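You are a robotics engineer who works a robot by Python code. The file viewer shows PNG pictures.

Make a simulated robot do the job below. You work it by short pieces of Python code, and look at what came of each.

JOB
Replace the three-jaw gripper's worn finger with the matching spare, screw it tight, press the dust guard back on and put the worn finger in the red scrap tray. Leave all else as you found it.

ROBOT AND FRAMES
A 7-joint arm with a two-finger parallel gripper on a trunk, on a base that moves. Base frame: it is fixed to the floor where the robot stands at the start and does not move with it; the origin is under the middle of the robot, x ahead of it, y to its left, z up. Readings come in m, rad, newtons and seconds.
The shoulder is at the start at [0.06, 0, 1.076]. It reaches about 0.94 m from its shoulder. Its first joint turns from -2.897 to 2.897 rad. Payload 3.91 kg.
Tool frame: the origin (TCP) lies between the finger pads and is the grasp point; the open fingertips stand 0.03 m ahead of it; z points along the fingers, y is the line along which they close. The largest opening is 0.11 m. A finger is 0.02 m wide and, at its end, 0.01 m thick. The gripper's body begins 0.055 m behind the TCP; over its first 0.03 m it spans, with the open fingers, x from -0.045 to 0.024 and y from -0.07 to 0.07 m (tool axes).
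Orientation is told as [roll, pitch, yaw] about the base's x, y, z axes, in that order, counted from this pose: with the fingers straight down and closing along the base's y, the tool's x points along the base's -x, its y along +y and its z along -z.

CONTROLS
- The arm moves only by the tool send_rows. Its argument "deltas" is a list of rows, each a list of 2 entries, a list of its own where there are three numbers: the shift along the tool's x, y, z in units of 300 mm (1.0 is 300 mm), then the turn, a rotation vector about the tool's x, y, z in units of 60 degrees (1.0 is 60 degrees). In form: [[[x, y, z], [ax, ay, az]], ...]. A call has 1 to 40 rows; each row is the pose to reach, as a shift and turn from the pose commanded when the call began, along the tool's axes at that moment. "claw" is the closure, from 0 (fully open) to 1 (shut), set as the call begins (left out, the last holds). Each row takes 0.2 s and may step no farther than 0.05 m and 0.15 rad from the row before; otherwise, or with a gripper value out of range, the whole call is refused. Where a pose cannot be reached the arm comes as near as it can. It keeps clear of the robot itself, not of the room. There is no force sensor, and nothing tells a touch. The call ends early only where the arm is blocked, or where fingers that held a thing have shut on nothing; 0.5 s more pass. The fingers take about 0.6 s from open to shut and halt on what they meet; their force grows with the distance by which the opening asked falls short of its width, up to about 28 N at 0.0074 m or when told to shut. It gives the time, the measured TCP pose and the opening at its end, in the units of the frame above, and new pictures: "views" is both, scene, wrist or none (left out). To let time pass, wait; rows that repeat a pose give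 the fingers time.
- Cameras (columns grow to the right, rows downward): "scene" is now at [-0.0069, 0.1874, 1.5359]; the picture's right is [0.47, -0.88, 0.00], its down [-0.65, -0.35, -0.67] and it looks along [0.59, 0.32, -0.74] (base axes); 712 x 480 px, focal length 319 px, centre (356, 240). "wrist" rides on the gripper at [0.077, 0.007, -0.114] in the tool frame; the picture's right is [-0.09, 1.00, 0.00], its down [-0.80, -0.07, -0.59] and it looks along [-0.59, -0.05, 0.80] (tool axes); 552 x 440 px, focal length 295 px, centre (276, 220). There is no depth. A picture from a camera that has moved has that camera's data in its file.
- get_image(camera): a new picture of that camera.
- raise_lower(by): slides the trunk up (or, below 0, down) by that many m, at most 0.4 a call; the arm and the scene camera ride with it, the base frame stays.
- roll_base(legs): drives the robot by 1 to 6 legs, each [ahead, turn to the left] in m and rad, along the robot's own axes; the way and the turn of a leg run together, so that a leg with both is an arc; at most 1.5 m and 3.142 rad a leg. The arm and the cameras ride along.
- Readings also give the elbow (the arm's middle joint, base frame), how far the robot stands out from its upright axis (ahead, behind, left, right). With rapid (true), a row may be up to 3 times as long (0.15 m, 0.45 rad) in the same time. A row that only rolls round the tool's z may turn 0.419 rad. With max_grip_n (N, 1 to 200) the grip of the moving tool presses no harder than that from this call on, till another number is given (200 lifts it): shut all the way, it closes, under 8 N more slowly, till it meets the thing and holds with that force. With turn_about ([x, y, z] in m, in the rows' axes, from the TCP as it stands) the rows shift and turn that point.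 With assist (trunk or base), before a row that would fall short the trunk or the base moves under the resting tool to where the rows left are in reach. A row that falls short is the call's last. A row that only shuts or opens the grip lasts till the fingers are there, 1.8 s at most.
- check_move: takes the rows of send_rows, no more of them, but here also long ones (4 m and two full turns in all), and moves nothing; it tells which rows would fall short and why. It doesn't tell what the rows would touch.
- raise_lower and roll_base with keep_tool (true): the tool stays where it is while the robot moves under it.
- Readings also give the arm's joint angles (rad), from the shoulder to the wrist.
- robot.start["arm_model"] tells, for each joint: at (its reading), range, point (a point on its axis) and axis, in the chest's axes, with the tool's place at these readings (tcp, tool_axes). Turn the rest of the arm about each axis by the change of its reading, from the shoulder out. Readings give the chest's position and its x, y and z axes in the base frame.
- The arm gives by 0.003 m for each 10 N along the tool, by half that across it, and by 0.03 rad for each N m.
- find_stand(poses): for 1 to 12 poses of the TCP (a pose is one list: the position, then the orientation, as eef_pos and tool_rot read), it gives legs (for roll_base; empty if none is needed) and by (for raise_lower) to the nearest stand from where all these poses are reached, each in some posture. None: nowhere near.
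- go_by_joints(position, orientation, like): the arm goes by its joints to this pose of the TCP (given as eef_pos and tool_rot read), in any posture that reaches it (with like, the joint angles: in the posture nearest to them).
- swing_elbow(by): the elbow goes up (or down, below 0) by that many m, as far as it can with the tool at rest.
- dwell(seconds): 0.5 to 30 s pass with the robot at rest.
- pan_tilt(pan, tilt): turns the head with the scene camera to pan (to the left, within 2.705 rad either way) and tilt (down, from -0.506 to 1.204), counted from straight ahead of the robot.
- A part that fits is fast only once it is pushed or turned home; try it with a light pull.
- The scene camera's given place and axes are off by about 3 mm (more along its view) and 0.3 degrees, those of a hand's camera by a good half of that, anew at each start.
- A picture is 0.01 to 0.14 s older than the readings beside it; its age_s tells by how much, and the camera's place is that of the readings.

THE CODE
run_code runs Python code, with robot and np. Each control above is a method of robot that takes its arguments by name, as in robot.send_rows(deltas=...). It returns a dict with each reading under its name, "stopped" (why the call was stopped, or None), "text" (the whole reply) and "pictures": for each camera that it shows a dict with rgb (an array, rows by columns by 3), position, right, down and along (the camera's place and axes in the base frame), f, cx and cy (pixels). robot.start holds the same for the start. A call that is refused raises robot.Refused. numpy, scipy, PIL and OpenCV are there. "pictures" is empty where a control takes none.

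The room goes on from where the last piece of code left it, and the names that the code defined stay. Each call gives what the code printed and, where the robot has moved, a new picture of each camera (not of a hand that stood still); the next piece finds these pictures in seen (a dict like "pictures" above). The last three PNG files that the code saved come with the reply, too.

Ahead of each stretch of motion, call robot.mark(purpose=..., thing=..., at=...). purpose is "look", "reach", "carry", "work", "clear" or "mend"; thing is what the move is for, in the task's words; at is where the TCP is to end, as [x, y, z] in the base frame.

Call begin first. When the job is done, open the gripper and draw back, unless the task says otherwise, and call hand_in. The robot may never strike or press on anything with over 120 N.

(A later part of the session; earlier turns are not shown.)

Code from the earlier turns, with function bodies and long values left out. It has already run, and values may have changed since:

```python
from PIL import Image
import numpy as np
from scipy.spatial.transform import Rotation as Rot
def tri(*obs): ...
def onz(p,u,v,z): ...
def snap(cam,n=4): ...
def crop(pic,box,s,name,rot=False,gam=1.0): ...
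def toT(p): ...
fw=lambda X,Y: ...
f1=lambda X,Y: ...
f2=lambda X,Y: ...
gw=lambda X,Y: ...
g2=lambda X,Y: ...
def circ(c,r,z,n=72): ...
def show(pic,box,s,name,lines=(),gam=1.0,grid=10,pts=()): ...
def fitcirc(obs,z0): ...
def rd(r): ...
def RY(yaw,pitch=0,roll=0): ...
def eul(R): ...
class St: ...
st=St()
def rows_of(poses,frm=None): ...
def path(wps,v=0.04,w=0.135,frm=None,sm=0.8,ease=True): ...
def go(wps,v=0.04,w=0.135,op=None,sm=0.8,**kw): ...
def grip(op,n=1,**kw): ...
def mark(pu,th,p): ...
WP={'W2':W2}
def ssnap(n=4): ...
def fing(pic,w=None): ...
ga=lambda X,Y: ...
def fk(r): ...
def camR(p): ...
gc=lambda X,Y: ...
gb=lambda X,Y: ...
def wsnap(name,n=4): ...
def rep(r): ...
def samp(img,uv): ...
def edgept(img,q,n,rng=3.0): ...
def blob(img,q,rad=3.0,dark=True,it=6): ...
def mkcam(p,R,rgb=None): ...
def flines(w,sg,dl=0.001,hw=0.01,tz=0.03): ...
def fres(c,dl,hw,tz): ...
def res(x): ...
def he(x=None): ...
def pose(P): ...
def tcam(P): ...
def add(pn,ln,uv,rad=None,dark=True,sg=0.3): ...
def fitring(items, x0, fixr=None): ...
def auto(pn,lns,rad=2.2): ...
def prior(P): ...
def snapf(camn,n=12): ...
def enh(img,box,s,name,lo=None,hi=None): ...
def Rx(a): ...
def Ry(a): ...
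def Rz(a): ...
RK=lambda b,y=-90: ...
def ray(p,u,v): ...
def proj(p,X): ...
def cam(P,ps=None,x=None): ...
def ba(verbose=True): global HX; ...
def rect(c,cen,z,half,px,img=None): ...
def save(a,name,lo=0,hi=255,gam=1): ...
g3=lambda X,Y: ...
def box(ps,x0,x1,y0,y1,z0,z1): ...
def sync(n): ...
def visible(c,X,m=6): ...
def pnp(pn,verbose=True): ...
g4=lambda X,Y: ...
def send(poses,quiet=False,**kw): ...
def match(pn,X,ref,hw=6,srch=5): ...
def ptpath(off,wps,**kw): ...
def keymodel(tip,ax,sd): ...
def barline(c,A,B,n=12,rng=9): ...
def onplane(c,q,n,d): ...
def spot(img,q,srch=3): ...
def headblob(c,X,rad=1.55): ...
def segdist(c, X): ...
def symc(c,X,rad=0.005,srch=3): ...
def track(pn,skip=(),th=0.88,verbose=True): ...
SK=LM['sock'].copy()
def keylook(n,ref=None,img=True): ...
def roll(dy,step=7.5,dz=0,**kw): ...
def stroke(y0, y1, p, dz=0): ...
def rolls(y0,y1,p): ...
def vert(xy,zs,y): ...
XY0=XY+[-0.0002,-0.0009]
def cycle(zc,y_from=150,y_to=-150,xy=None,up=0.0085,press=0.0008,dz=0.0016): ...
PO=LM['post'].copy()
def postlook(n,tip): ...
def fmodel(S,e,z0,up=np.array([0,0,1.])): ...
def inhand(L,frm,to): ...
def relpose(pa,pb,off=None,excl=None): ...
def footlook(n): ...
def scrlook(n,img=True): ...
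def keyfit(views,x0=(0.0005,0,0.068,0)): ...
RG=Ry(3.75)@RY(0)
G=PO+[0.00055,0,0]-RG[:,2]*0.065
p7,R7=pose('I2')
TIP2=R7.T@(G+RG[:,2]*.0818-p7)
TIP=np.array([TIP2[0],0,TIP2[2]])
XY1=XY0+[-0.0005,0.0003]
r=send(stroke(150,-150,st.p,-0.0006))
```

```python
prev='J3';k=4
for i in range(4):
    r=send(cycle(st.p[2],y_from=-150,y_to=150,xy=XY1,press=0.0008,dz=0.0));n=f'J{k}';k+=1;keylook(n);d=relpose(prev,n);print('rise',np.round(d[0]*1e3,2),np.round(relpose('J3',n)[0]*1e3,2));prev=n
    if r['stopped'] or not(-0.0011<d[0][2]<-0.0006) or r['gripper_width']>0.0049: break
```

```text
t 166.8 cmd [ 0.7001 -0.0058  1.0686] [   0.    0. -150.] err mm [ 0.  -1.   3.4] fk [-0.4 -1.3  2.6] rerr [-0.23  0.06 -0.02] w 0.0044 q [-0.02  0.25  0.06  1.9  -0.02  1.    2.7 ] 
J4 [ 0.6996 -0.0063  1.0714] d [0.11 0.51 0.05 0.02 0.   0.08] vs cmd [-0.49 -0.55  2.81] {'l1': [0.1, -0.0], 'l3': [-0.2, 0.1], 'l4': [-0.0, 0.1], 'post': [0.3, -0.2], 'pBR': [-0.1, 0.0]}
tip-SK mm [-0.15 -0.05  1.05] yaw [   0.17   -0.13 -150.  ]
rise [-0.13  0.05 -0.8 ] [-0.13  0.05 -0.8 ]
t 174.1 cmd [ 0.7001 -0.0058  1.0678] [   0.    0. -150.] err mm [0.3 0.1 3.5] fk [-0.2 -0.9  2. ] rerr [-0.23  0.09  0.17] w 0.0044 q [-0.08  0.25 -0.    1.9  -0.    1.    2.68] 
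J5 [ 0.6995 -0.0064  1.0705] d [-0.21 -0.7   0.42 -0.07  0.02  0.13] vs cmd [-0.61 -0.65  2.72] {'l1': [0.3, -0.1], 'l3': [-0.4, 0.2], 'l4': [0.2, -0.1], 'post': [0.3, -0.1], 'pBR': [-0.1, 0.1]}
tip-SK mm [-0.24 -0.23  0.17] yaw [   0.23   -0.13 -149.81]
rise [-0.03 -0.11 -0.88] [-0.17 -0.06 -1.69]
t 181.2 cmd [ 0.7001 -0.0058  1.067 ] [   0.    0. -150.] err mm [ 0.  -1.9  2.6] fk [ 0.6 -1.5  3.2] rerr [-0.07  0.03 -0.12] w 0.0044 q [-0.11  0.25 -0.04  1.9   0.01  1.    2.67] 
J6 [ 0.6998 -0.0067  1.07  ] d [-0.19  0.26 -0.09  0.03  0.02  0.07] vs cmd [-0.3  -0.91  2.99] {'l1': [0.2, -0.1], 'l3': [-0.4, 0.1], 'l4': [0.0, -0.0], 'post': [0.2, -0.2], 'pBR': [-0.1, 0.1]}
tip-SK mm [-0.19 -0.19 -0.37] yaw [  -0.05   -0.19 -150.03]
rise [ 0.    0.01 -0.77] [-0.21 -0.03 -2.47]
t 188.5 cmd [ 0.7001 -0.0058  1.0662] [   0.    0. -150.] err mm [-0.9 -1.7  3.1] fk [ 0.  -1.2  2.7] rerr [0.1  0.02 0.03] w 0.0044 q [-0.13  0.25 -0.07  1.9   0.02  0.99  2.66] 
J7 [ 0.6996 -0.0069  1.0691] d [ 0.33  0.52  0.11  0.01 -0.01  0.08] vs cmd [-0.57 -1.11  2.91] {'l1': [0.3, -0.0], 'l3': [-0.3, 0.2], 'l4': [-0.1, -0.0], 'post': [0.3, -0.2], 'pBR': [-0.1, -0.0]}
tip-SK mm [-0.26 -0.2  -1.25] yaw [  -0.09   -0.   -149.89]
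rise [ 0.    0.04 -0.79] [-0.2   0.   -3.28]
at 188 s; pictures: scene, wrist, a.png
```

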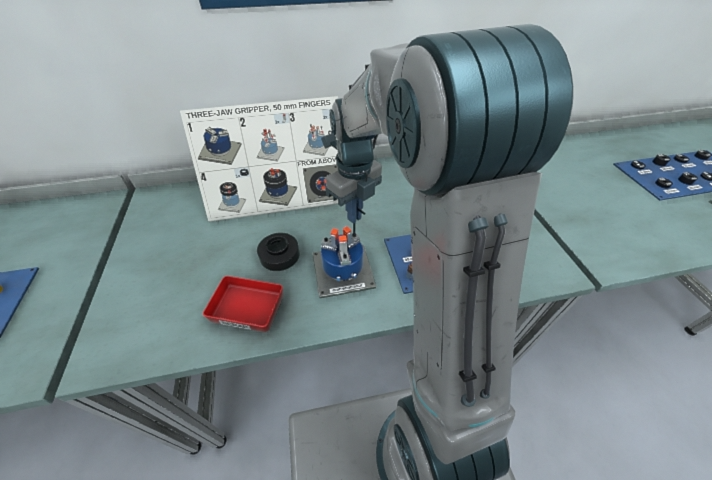

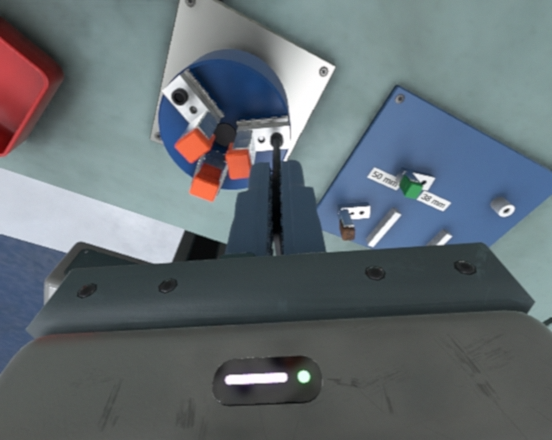

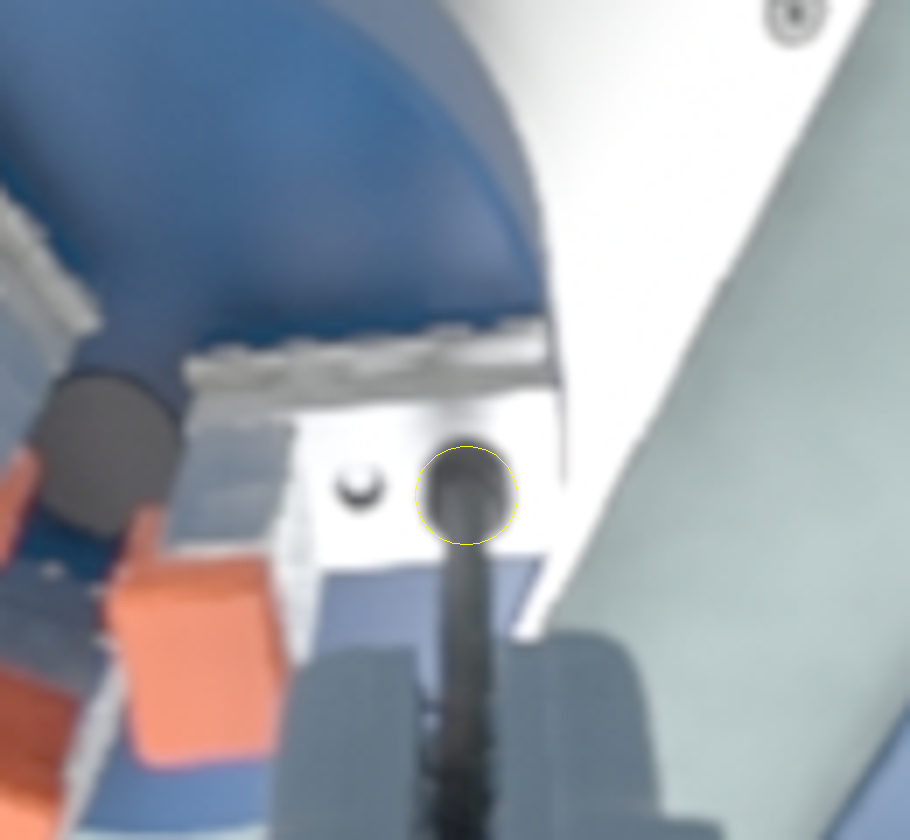

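```python
zc=st.p[2];zu=zc+0.0085
ps=vert(XY1,[zc+0.004,zu],-150)+rolls(-150,210,[*XY1,zu])
t=robot.check_move(deltas=rows_of(ps))['text'];print(t)
if t.startswith('every row is in reach'):
    r=send(ps);keylook('J8');print(r['text'])
```

```text
would fall short: row 11, 12, 13, 14, 15 (row 11: joint 6, 7 at its end (1 is at the shoulder); short by 0.002 m and 1.501 rad; another posture of the arm reaches the last pose; with assist the robot looks for a place from which the rows are in reach)
at 188 s; pictures: scene, wrist
```

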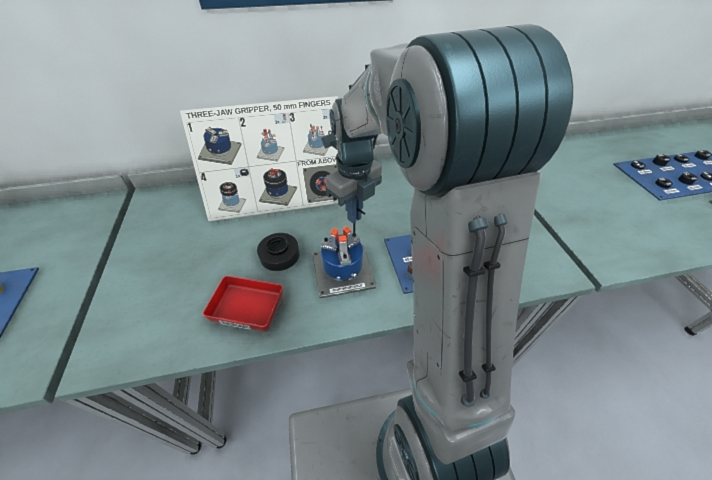

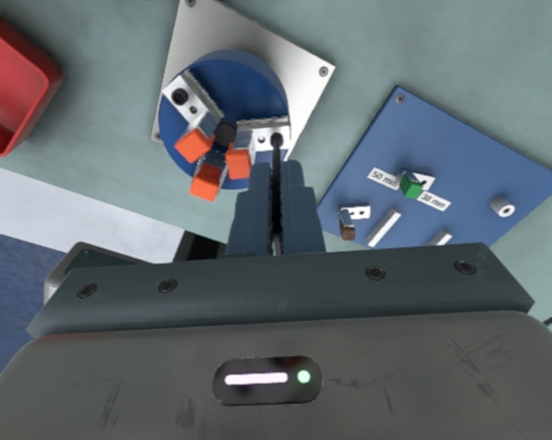

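```python
zd=zc-0.0008
r=send(vert(XY1,[zc+0.004,zu],-150)+rolls(-150,150,[*XY1,zu])+vert(XY1,[zu-0.002,zu-0.005,zd+0.0015,zd],150)+stroke(150,-90,[*XY1,zd],0))
def lag(r):
    f=lambda R:np.degrees(Rot.from_matrix(R@st.R.T).as_rotvec())[2]
    return round((f(rd(r)[1])+f(fk(r)[1]))/2,2)
y=-90;print(y,lag(r),r['gripper_width'])
while y>-150 and lag(r)<0.6 and r['gripper_width']<0.0048 and not r['stopped']:
    r=roll(-30,step=10);y-=30;print(y,lag(r),r['gripper_width'])
keylook('J8');print(np.round(relpose('J7','J8')[0]*1e3,2))
```

```text
t 195.2 cmd [ 0.7001 -0.0058  1.0654] [  0.   0. -90.] err mm [ 0.6 -1.7  3.3] fk [ 1.1 -1.4  1.8] rerr [-0.21  0.07  0.26] w 0.0044 q [-0.04  0.25  0.05  1.9  -0.02  0.99  1.65] 
-90 0.15 0.0044
t 196.2 cmd [ 0.7001 -0.0058  1.0654] [   0.    0. -120.] err mm [ 0.4 -1.6  3.2] fk [ 0.8 -2.3  2.3] rerr [-0.26  0.03  0.05] w 0.0044 q [-0.1   0.25 -0.04  1.9   0.    0.99  2.15] 
-120 0.09 0.0044
t 197.2 cmd [ 0.7001 -0.0058  1.0654] [   0.    0. -150.] err mm [ 0.5 -2.1  3.1] fk [ 1.3 -2.5  2. ] rerr [0.27 0.08 0.09] w 0.0044 q [-0.17  0.25 -0.12  1.9   0.04  0.99  2.64] 
-150 0.05 0.0044
J8 [ 0.6998 -0.0071  1.0684] d [-0.25  0.17 -0.09  0.02  0.02  0.09] vs cmd [-0.37 -1.28  2.96] {'l1': [0.1, -0.2], 'l3': [-0.4, 0.2], 'l4': [0.0, -0.1], 'post': [0.3, -0.2], 'pBR': [-0.1, 0.1]}
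tip-SK mm [-0.24 -0.13 -1.99] yaw [  -0.3    -0.03 -149.89]
[ 0.01  0.04 -0.87]
at 197 s; pictures: scene, wrist, a.png
```

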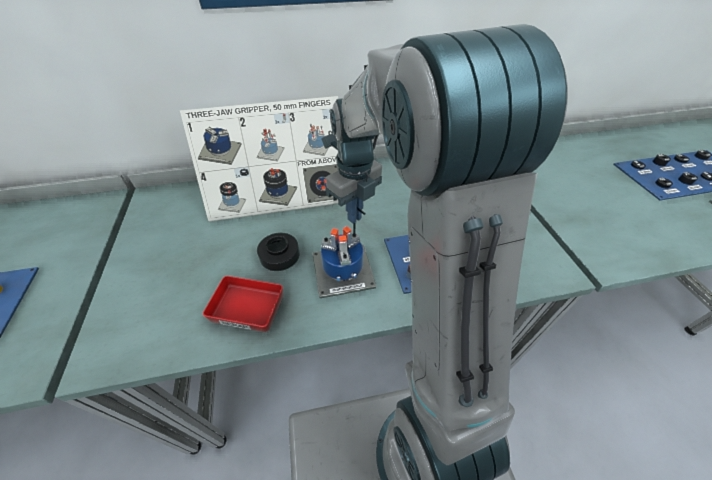

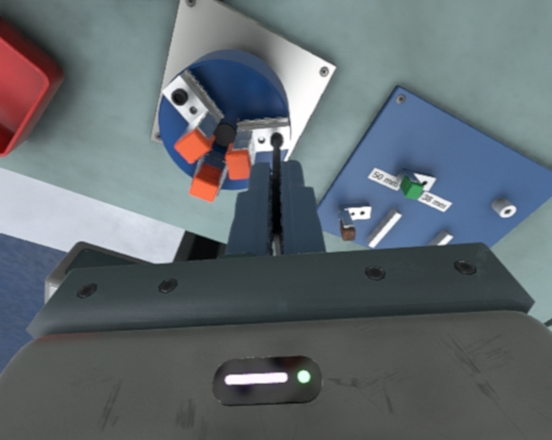

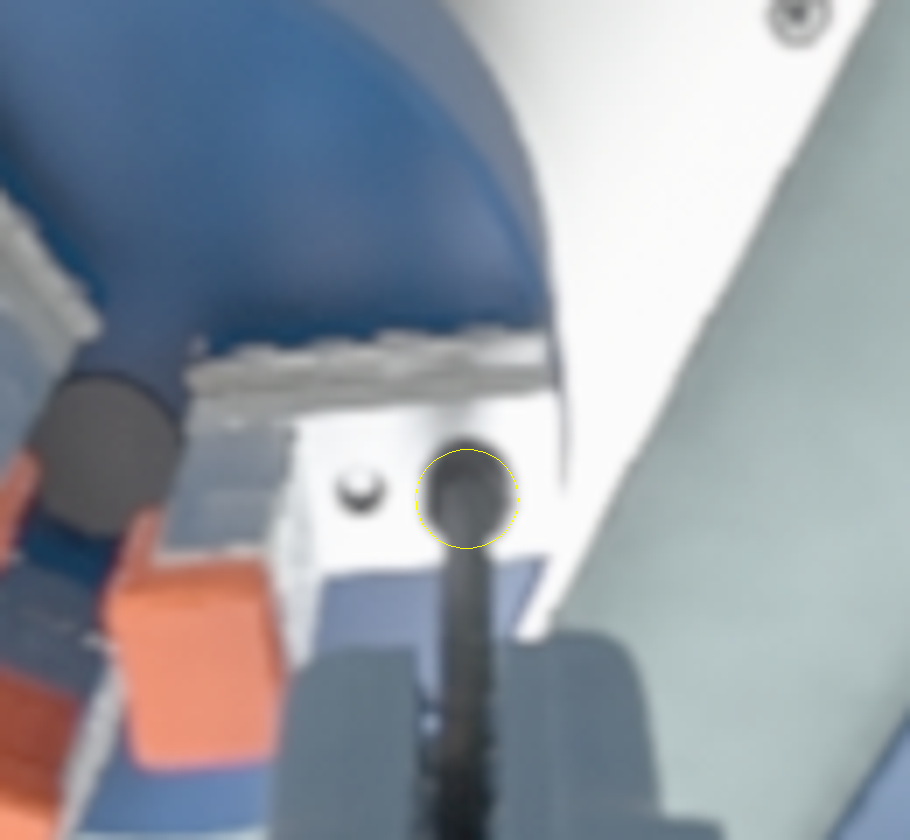

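```python
zc=st.p[2];zu=zc+0.0085;zd=zc-0.0006
r=send(vert(XY1,[zc+0.004,zu],-150)+rolls(-150,150,[*XY1,zu])+vert(XY1,[zu-0.002,zu-0.005,zd+0.0015,zd],150)+[(np.r_[XY1,zd],RY(a)) for a in (142,132,122)])
y=122;print(y,lag(r),r['gripper_width'])
while y>-120 and lag(r)<0.6 and r['gripper_width']<0.0048 and not r['stopped']:
    r=roll(-24,step=8);y-=24;print(y,lag(r),r['gripper_width'])
keylook('J9')
S8=ssnap(8);show(S8,(320,175,395,260),12,'b.png',gam=.7)
```

```text
t 202.2 cmd [ 0.7001 -0.0058  1.0648] [  0.   0. 122.] err mm [ 0.5 -1.5  3.7] fk [ 1.5 -1.8  2.7] rerr [ 0.24 -0.19  0.65] w 0.0045 q [ 0.42  0.29  0.58  1.9  -0.18  1.   -1.91] 
122 0.66 0.0045
J9 [ 0.6998 -0.0061  1.0681] d [-0.75 -0.03 -0.41  0.02  0.02  0.04] vs cmd [-0.38 -0.3   3.26] {'pFR': [-0.1, -0.2], 'pBR': [0.2, 0.1], 'pBL': [0.0, 0.1]}
tip-SK mm [ 0.15  0.28 -2.3 ] yaw [ -0.34  -0.14 122.69]
at 202 s; pictures: scene, wrist, a.png, b.png
```

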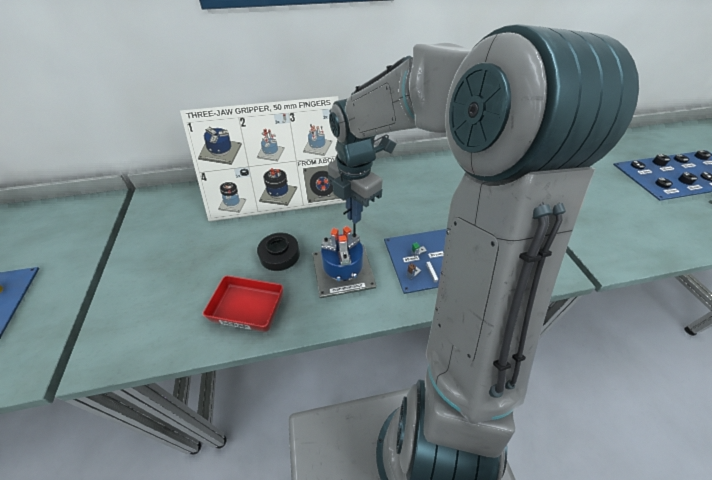

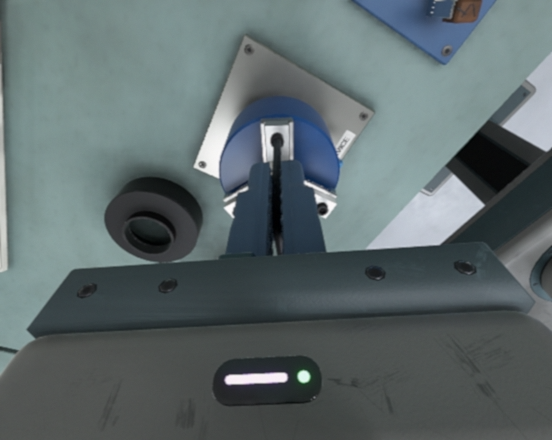

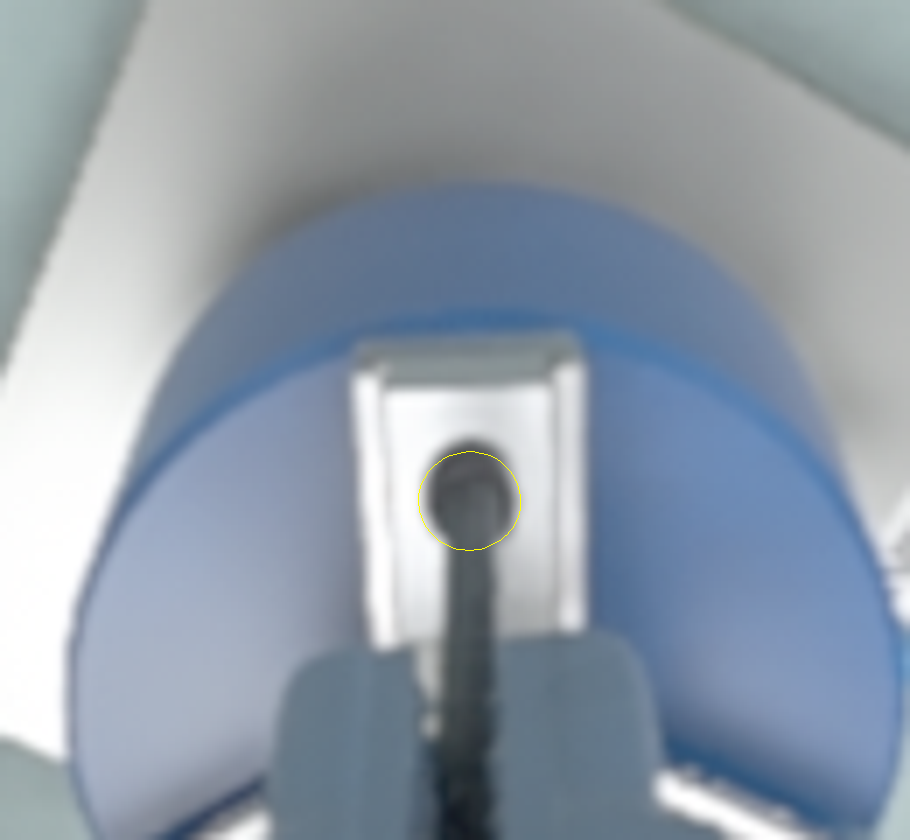

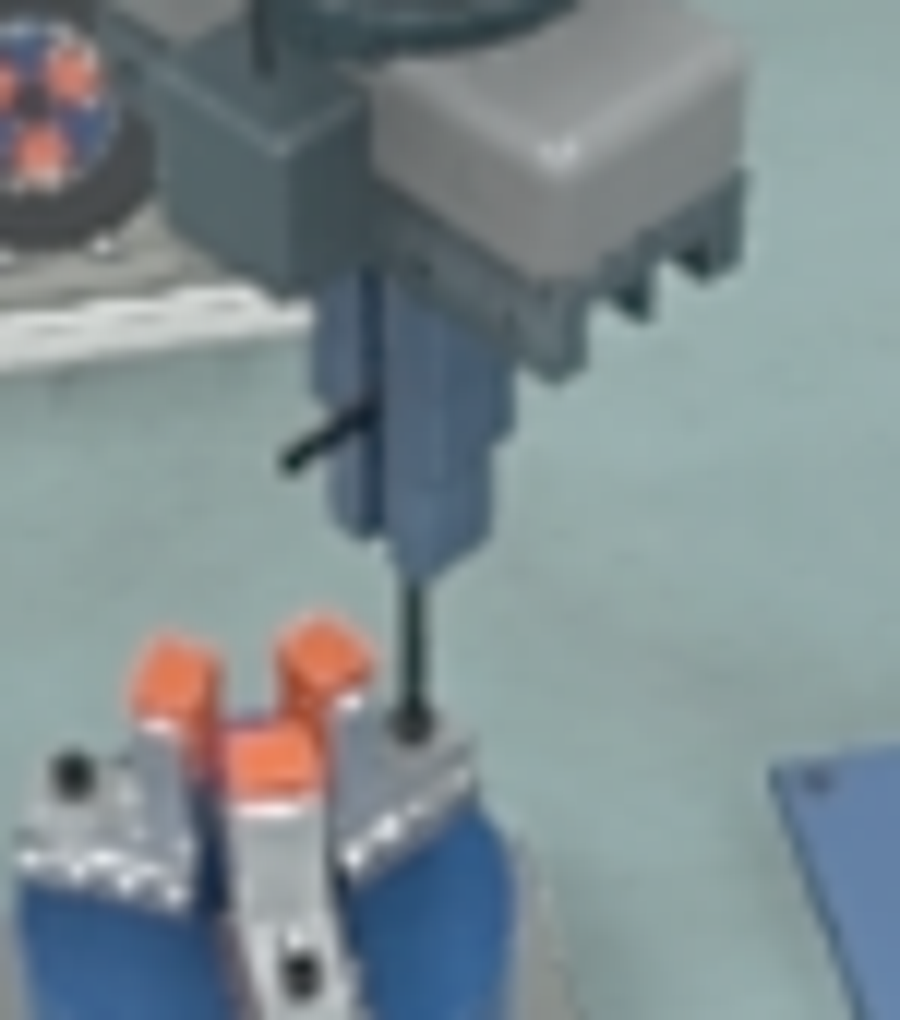

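```python
for i in range(8):
    r=roll(-7,step=3.5);y-=7;print(y,lag(r),r['gripper_width'])
    if r['stopped'] or r['gripper_width']>0.0052 or lag(r)>2.0: break
keylook('J10')
S8=ssnap(8);show(S8,(320,175,395,260),12,'b.png',gam=.7)
```

```text
t 202.9 cmd [ 0.7001 -0.0058  1.0648] [  0.   0. 115.] err mm [ 0.7 -1.2  3.7] fk [ 1.5 -1.8  2.4] rerr [ 0.18 -0.11  0.65] w 0.0046 q [ 0.39  0.29  0.55  1.9  -0.18  1.   -1.79] 
115 0.61 0.0046
t 203.6 cmd [ 0.7001 -0.0058  1.0648] [  0.   0. 108.] err mm [ 0.7 -0.6  3.6] fk [ 1.8 -1.8  2.2] rerr [ 0.11 -0.04  0.44] w 0.0047 q [ 0.37  0.29  0.53  1.9  -0.17  1.   -1.67] 
108 0.39 0.0047
t 204.3 cmd [ 0.7001 -0.0058  1.0648] [  0.   0. 101.] err mm [ 0.7 -1.   3.6] fk [ 1.8 -2.2  2.9] rerr [ 0.36 -0.37  0.56] w 0.0054 q [ 0.36  0.28  0.51  1.9  -0.15  0.99 -1.57] 
101 0.6 0.0054
J10 [ 0.7002 -0.0059  1.0681] d [-0.71  0.41 -0.66  0.03  0.03  0.01] vs cmd [ 0.09 -0.1   3.27] {'pFR': [-0.2, -0.1], 'pBR': [0.3, 0.1]}
tip-SK mm [ 0.58  0.61 -2.29] yaw [ -0.39  -0.37 101.64]
at 204 s; pictures: scene, wrist, a.png, b.png
```

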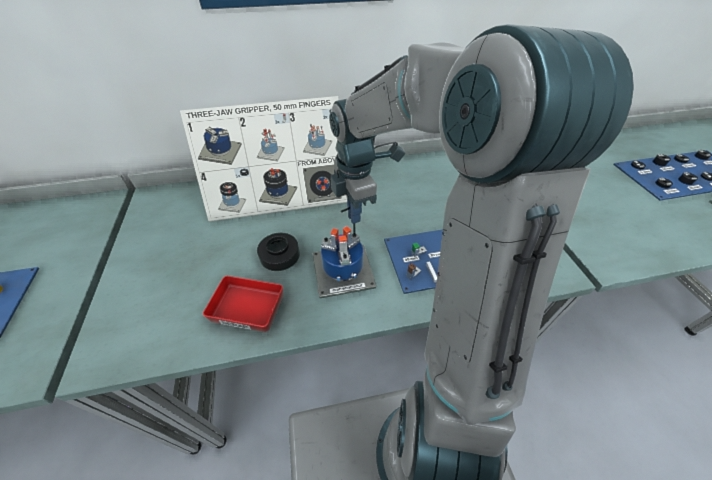

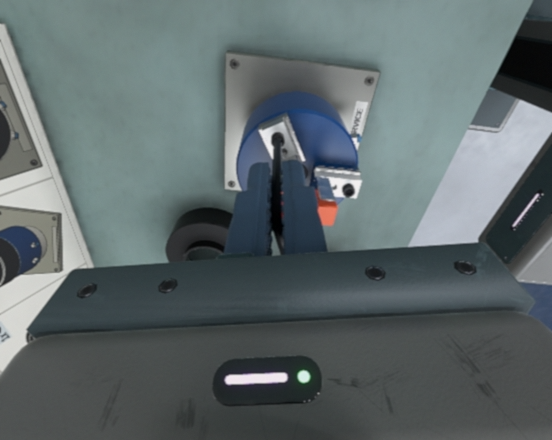

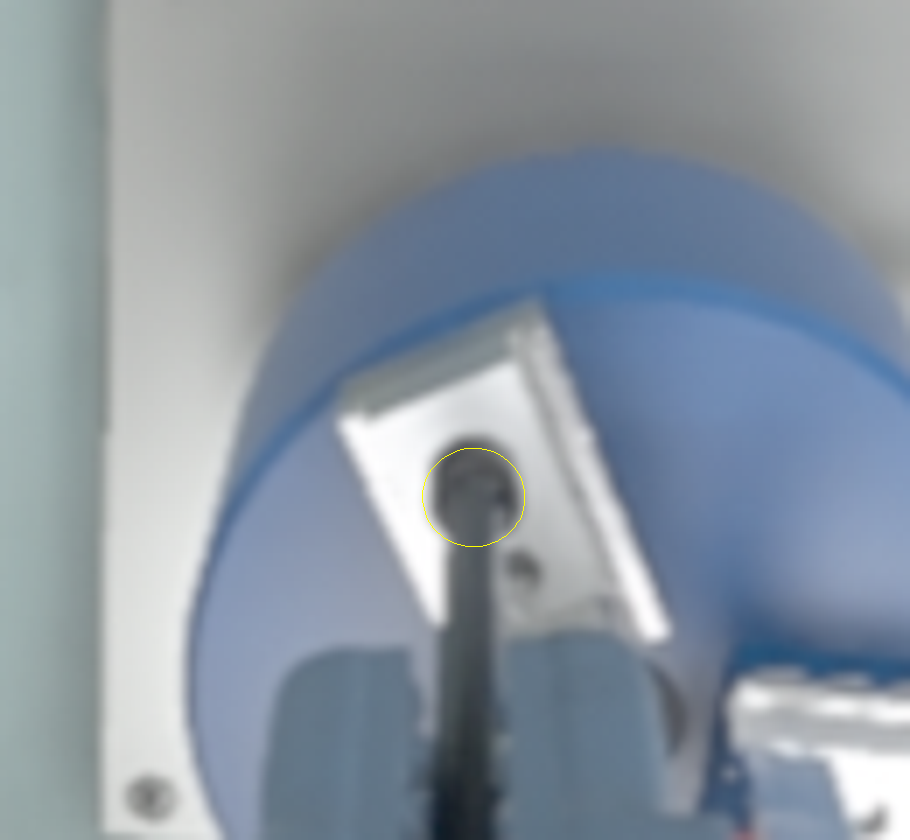

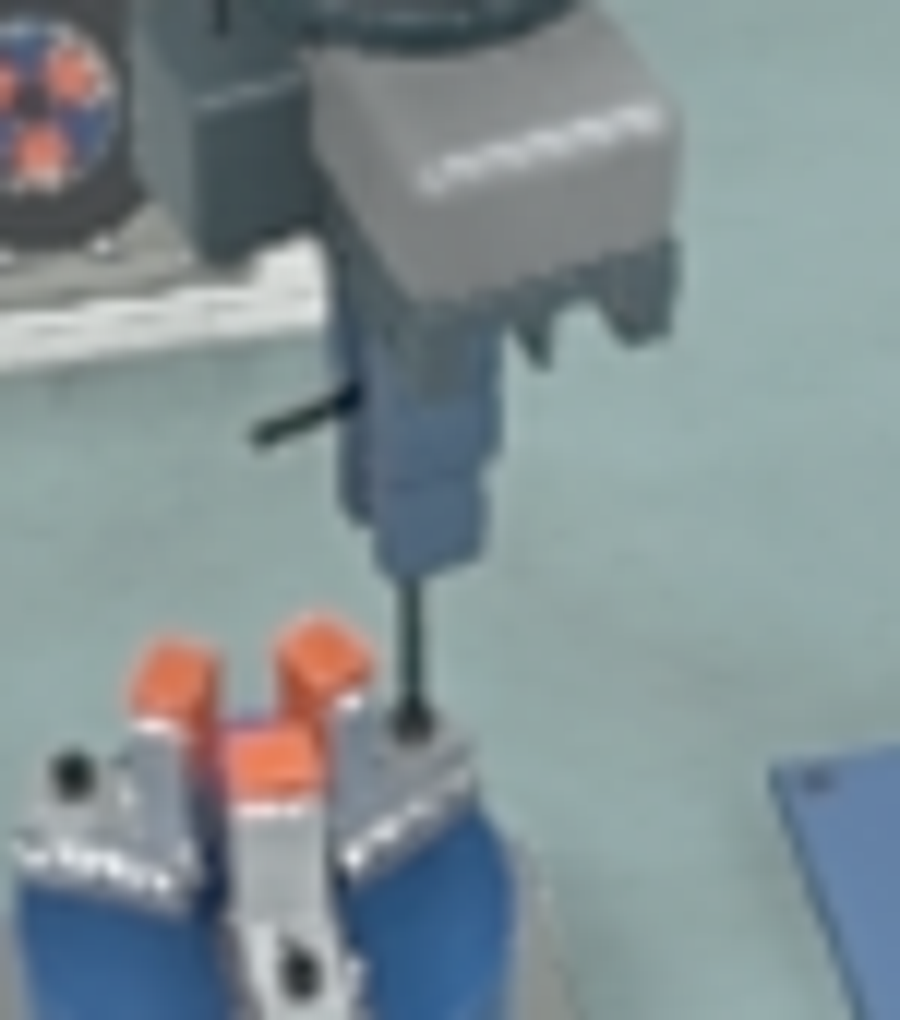

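```python
SA=snapf('scene',10)
for i in range(2):
    r=roll(-7,step=3.5);y-=7;print(y,lag(r),r['gripper_width'])
    if r['stopped'] or lag(r)>2.0: break
keylook('J11')
SB=snapf('scene',10)
Image.fromarray(np.hstack([enh(a,(332,198,366,242),18,None,lo=0,hi=200) for a in (SA,SB)])).save('b.png')
```

```text
t 204.9 cmd [ 0.7001 -0.0058  1.0648] [ 0.  0. 94.] err mm [0.7 0.5 3.7] fk [ 2.2 -1.5  3. ] rerr [ 0.24 -0.39  0.92] w 0.0062 q [ 0.34  0.28  0.49  1.9  -0.15  0.99 -1.45] 
94 0.9 0.0062
t 205.7 cmd [ 0.7001 -0.0058  1.0648] [ 0.  0. 87.] err mm [0.6 0.4 3.6] fk [ 1.9 -2.1  2.9] rerr [ 0.32 -0.45  0.5 ] w 0.0077 q [ 0.32  0.27  0.46  1.9  -0.14  0.99 -1.33] 
87 0.41 0.0077
J11 [ 0.7004 -0.0059  1.0676] d [-1.24  0.08 -0.36  0.01  0.04  0.07] vs cmd [ 0.29 -0.07  2.84] {'pFR': [-0.1, -0.2], 'pBR': [0.2, 0.2]}
tip-SK mm [ 0.68  0.46 -2.72] yaw [-0.31 -0.34 87.45]
at 206 s; pictures: scene, wrist, a.png, b.png
```

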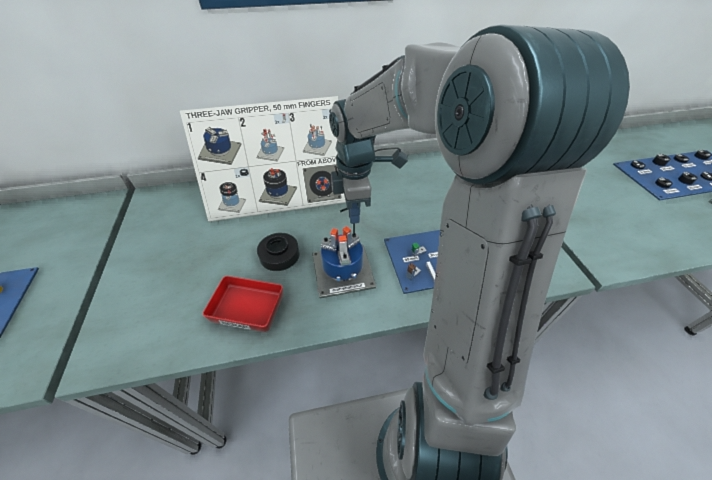

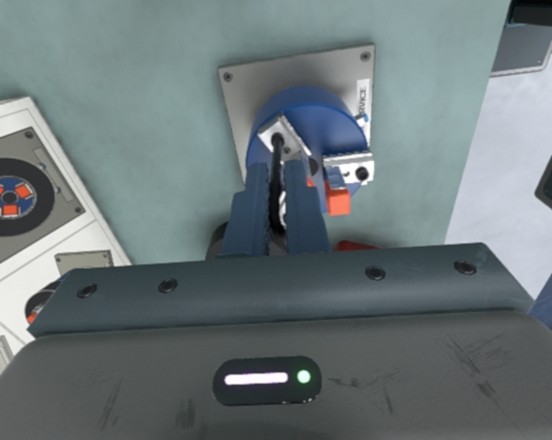

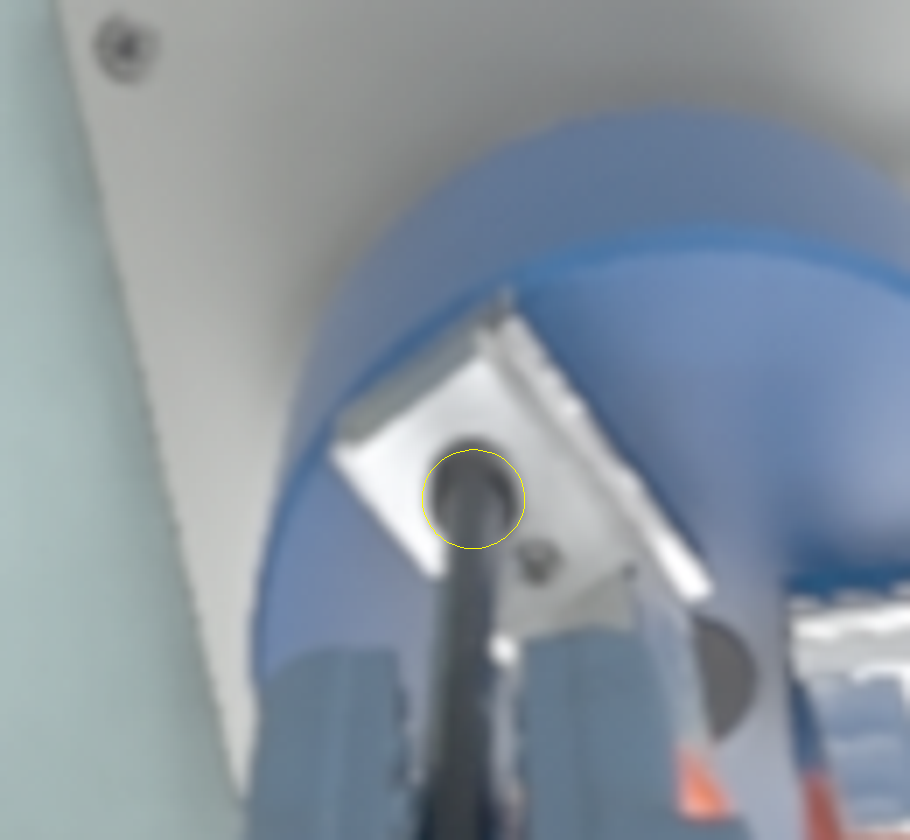

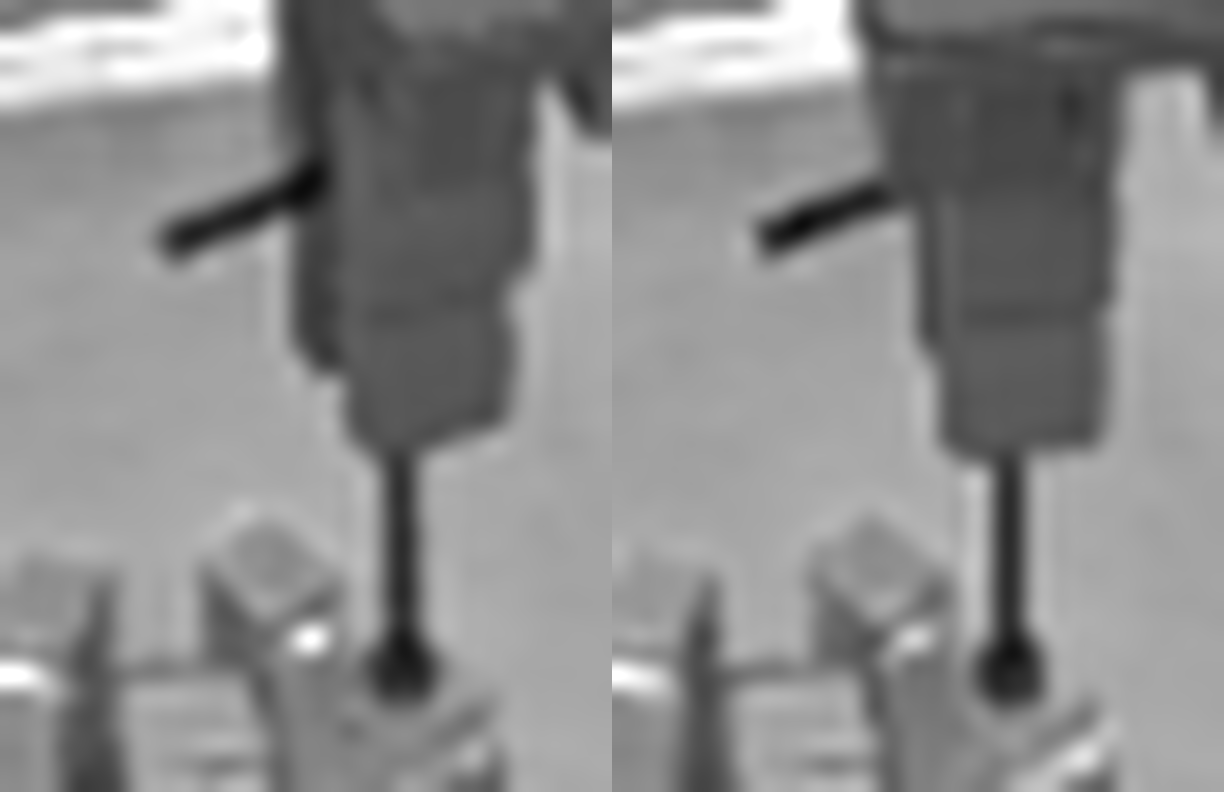

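```python
r=roll(21,step=7);y+=21;print(y,lag(r),r['gripper_width'])
keylook('J12')
Image.fromarray(np.hstack([enh(WP[n]['rgb'],(262,125,296,260),7,None,lo=0,hi=90) for n in ('D2','D3','D4','J2','J8','J12')])).save('b.png')
```

```text
t 206.6 cmd [ 0.7001 -0.0058  1.0648] [  0.   0. 108.] err mm [ 0.2 -2.9  4. ] fk [ 0.7 -2.2  3.7] rerr [ 0.33 -0.11  0.05] w 0.0047 q [ 0.4   0.29  0.56  1.9  -0.18  1.   -1.66] 
108 0.03 0.0047
J12 [ 0.7003 -0.0068  1.0679] d [-0.27  1.   -0.74  0.05  0.01 -0.04] vs cmd [ 0.16 -1.04  3.1 ] {'pFR': [-0.2, 0.0], 'pBR': [0.2, 0.1], 'pBL': [-0.0, -0.1]}
tip-SK mm [ 0.35 -0.39 -2.46] yaw [ -0.18  -0.35 107.96]
at 207 s; pictures: scene, wrist, a.png, b.png
```

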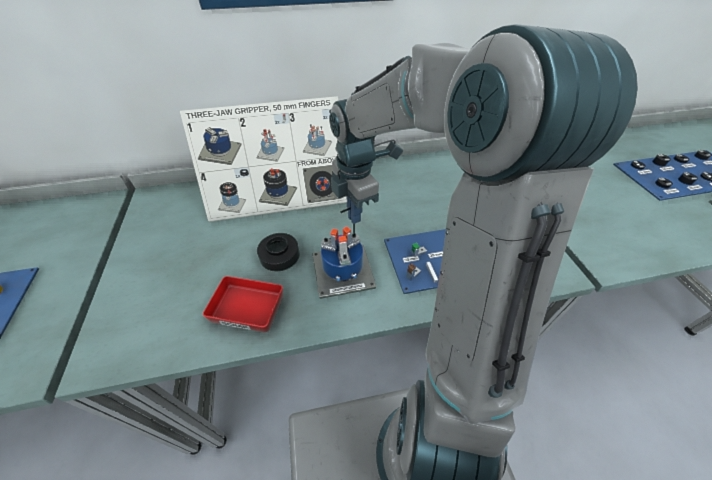

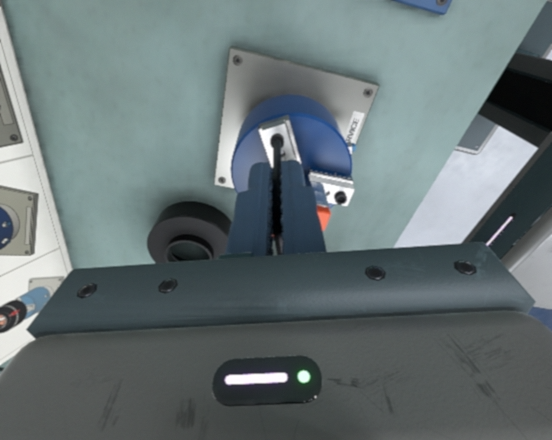

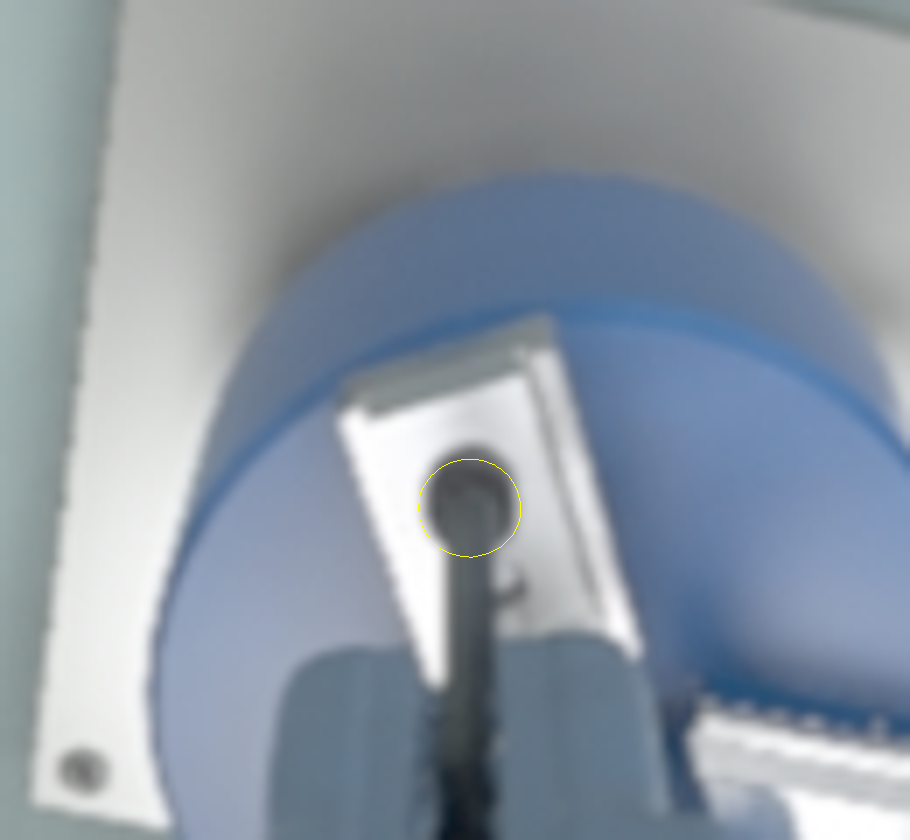

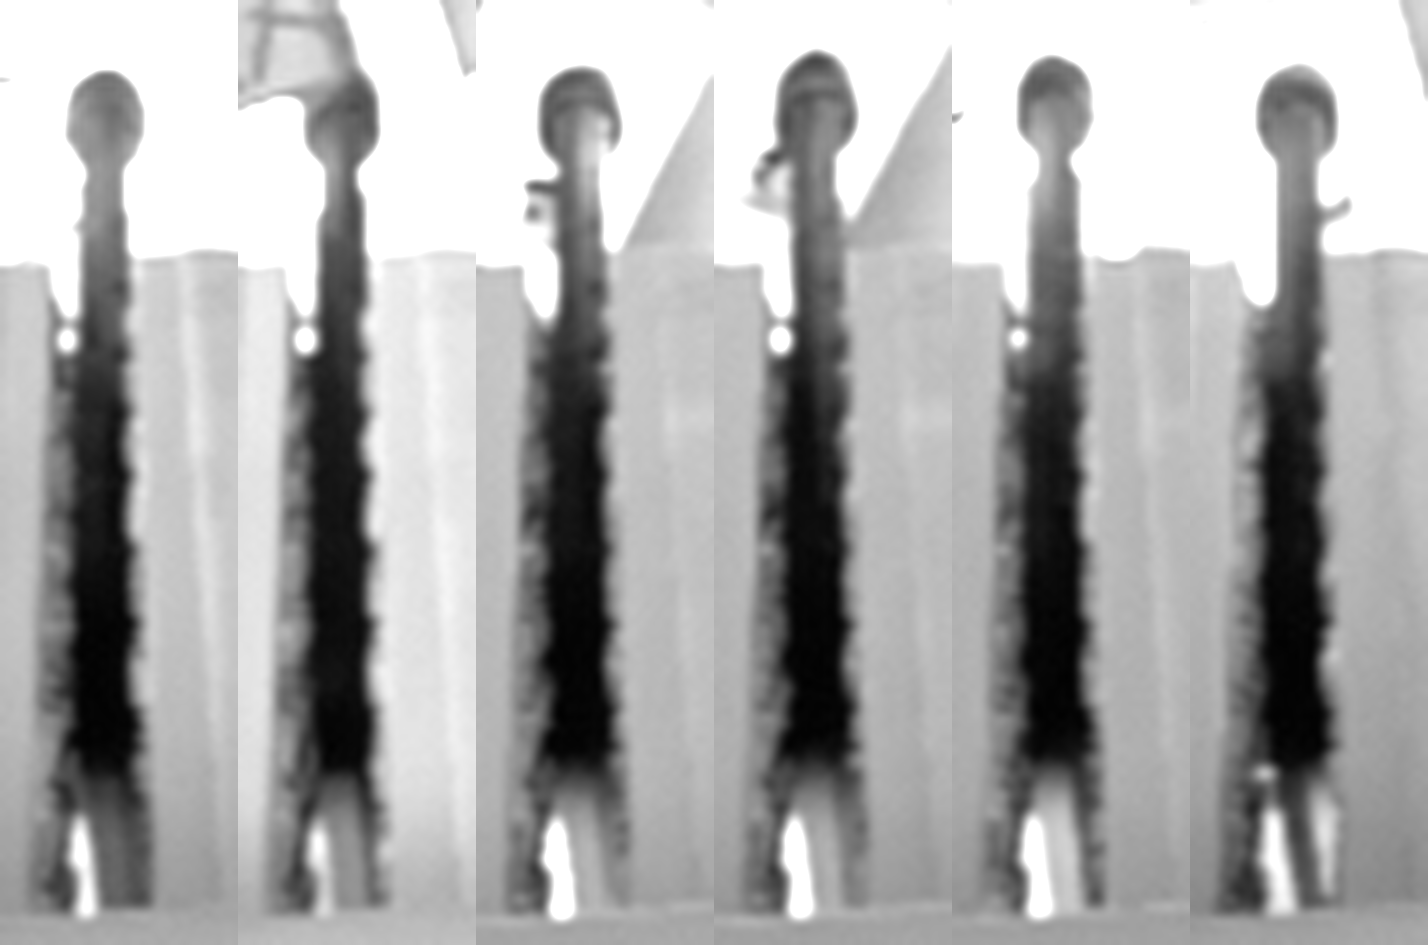

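```python
p_,R_=pose('J12');t_=R_.T@(SK-[0,0,0.0025]-p_);print(t_)
TIP=np.array([0.0,0,0.0824])
e=PO+[0,0,TIP[2]+0.006]+[-0.0001,0.0006,-0.0006]
mark('carry','hex key',e-[0,0,0.022])
p=st.p.copy()
ps=vert(p[:2],[p[2]+.004,p[2]+.012,p[2]+.03],108)
ps+=path([([0.70,-0.05,1.12],RY(90)),([0.706,-0.28,1.06],RY(8)),(e+[0,0,0.025],RY(0),0.025),(e,RY(0),0.012)],frm=ps[-1],w=0.145)
r=send(ps)
d=postlook('K1',TIP)
S7=ssnap(8);show(S7,(310,205,385,285),12,'b.png',gam=.7)
```

```text
[0.     0.0002 0.0827]
t 211.0 cmd [ 0.7064 -0.2925  0.9931] [0. 0. 0.] err mm [-0.4 -1.2 -0.5] fk [-0.6 -1.8  1.3] rerr [-0.22  0.26 -0.06] w 0.0046 q [ 0.56  0.52  0.06  1.73 -0.05  0.9  -0.48] 
K1 [ 0.7062 -0.2936  0.9933] d [-0.22 -0.32  0.13  0.01  0.   -0.01] vs cmd [-0.18 -1.08  0.14] {'l1': [0.1, -0.2], 'l2': [-0.1, -0.1], 'l3': [-0.2, 0.1], 'l4': [0.2, 0.0], 'gh1': [-0.1, -0.0], 'mBL': [0.0, 0.1]}
tip-PO [-0.7  -0.72  5.54]
at 211 s; pictures: scene, wrist, a.png, b.png
```

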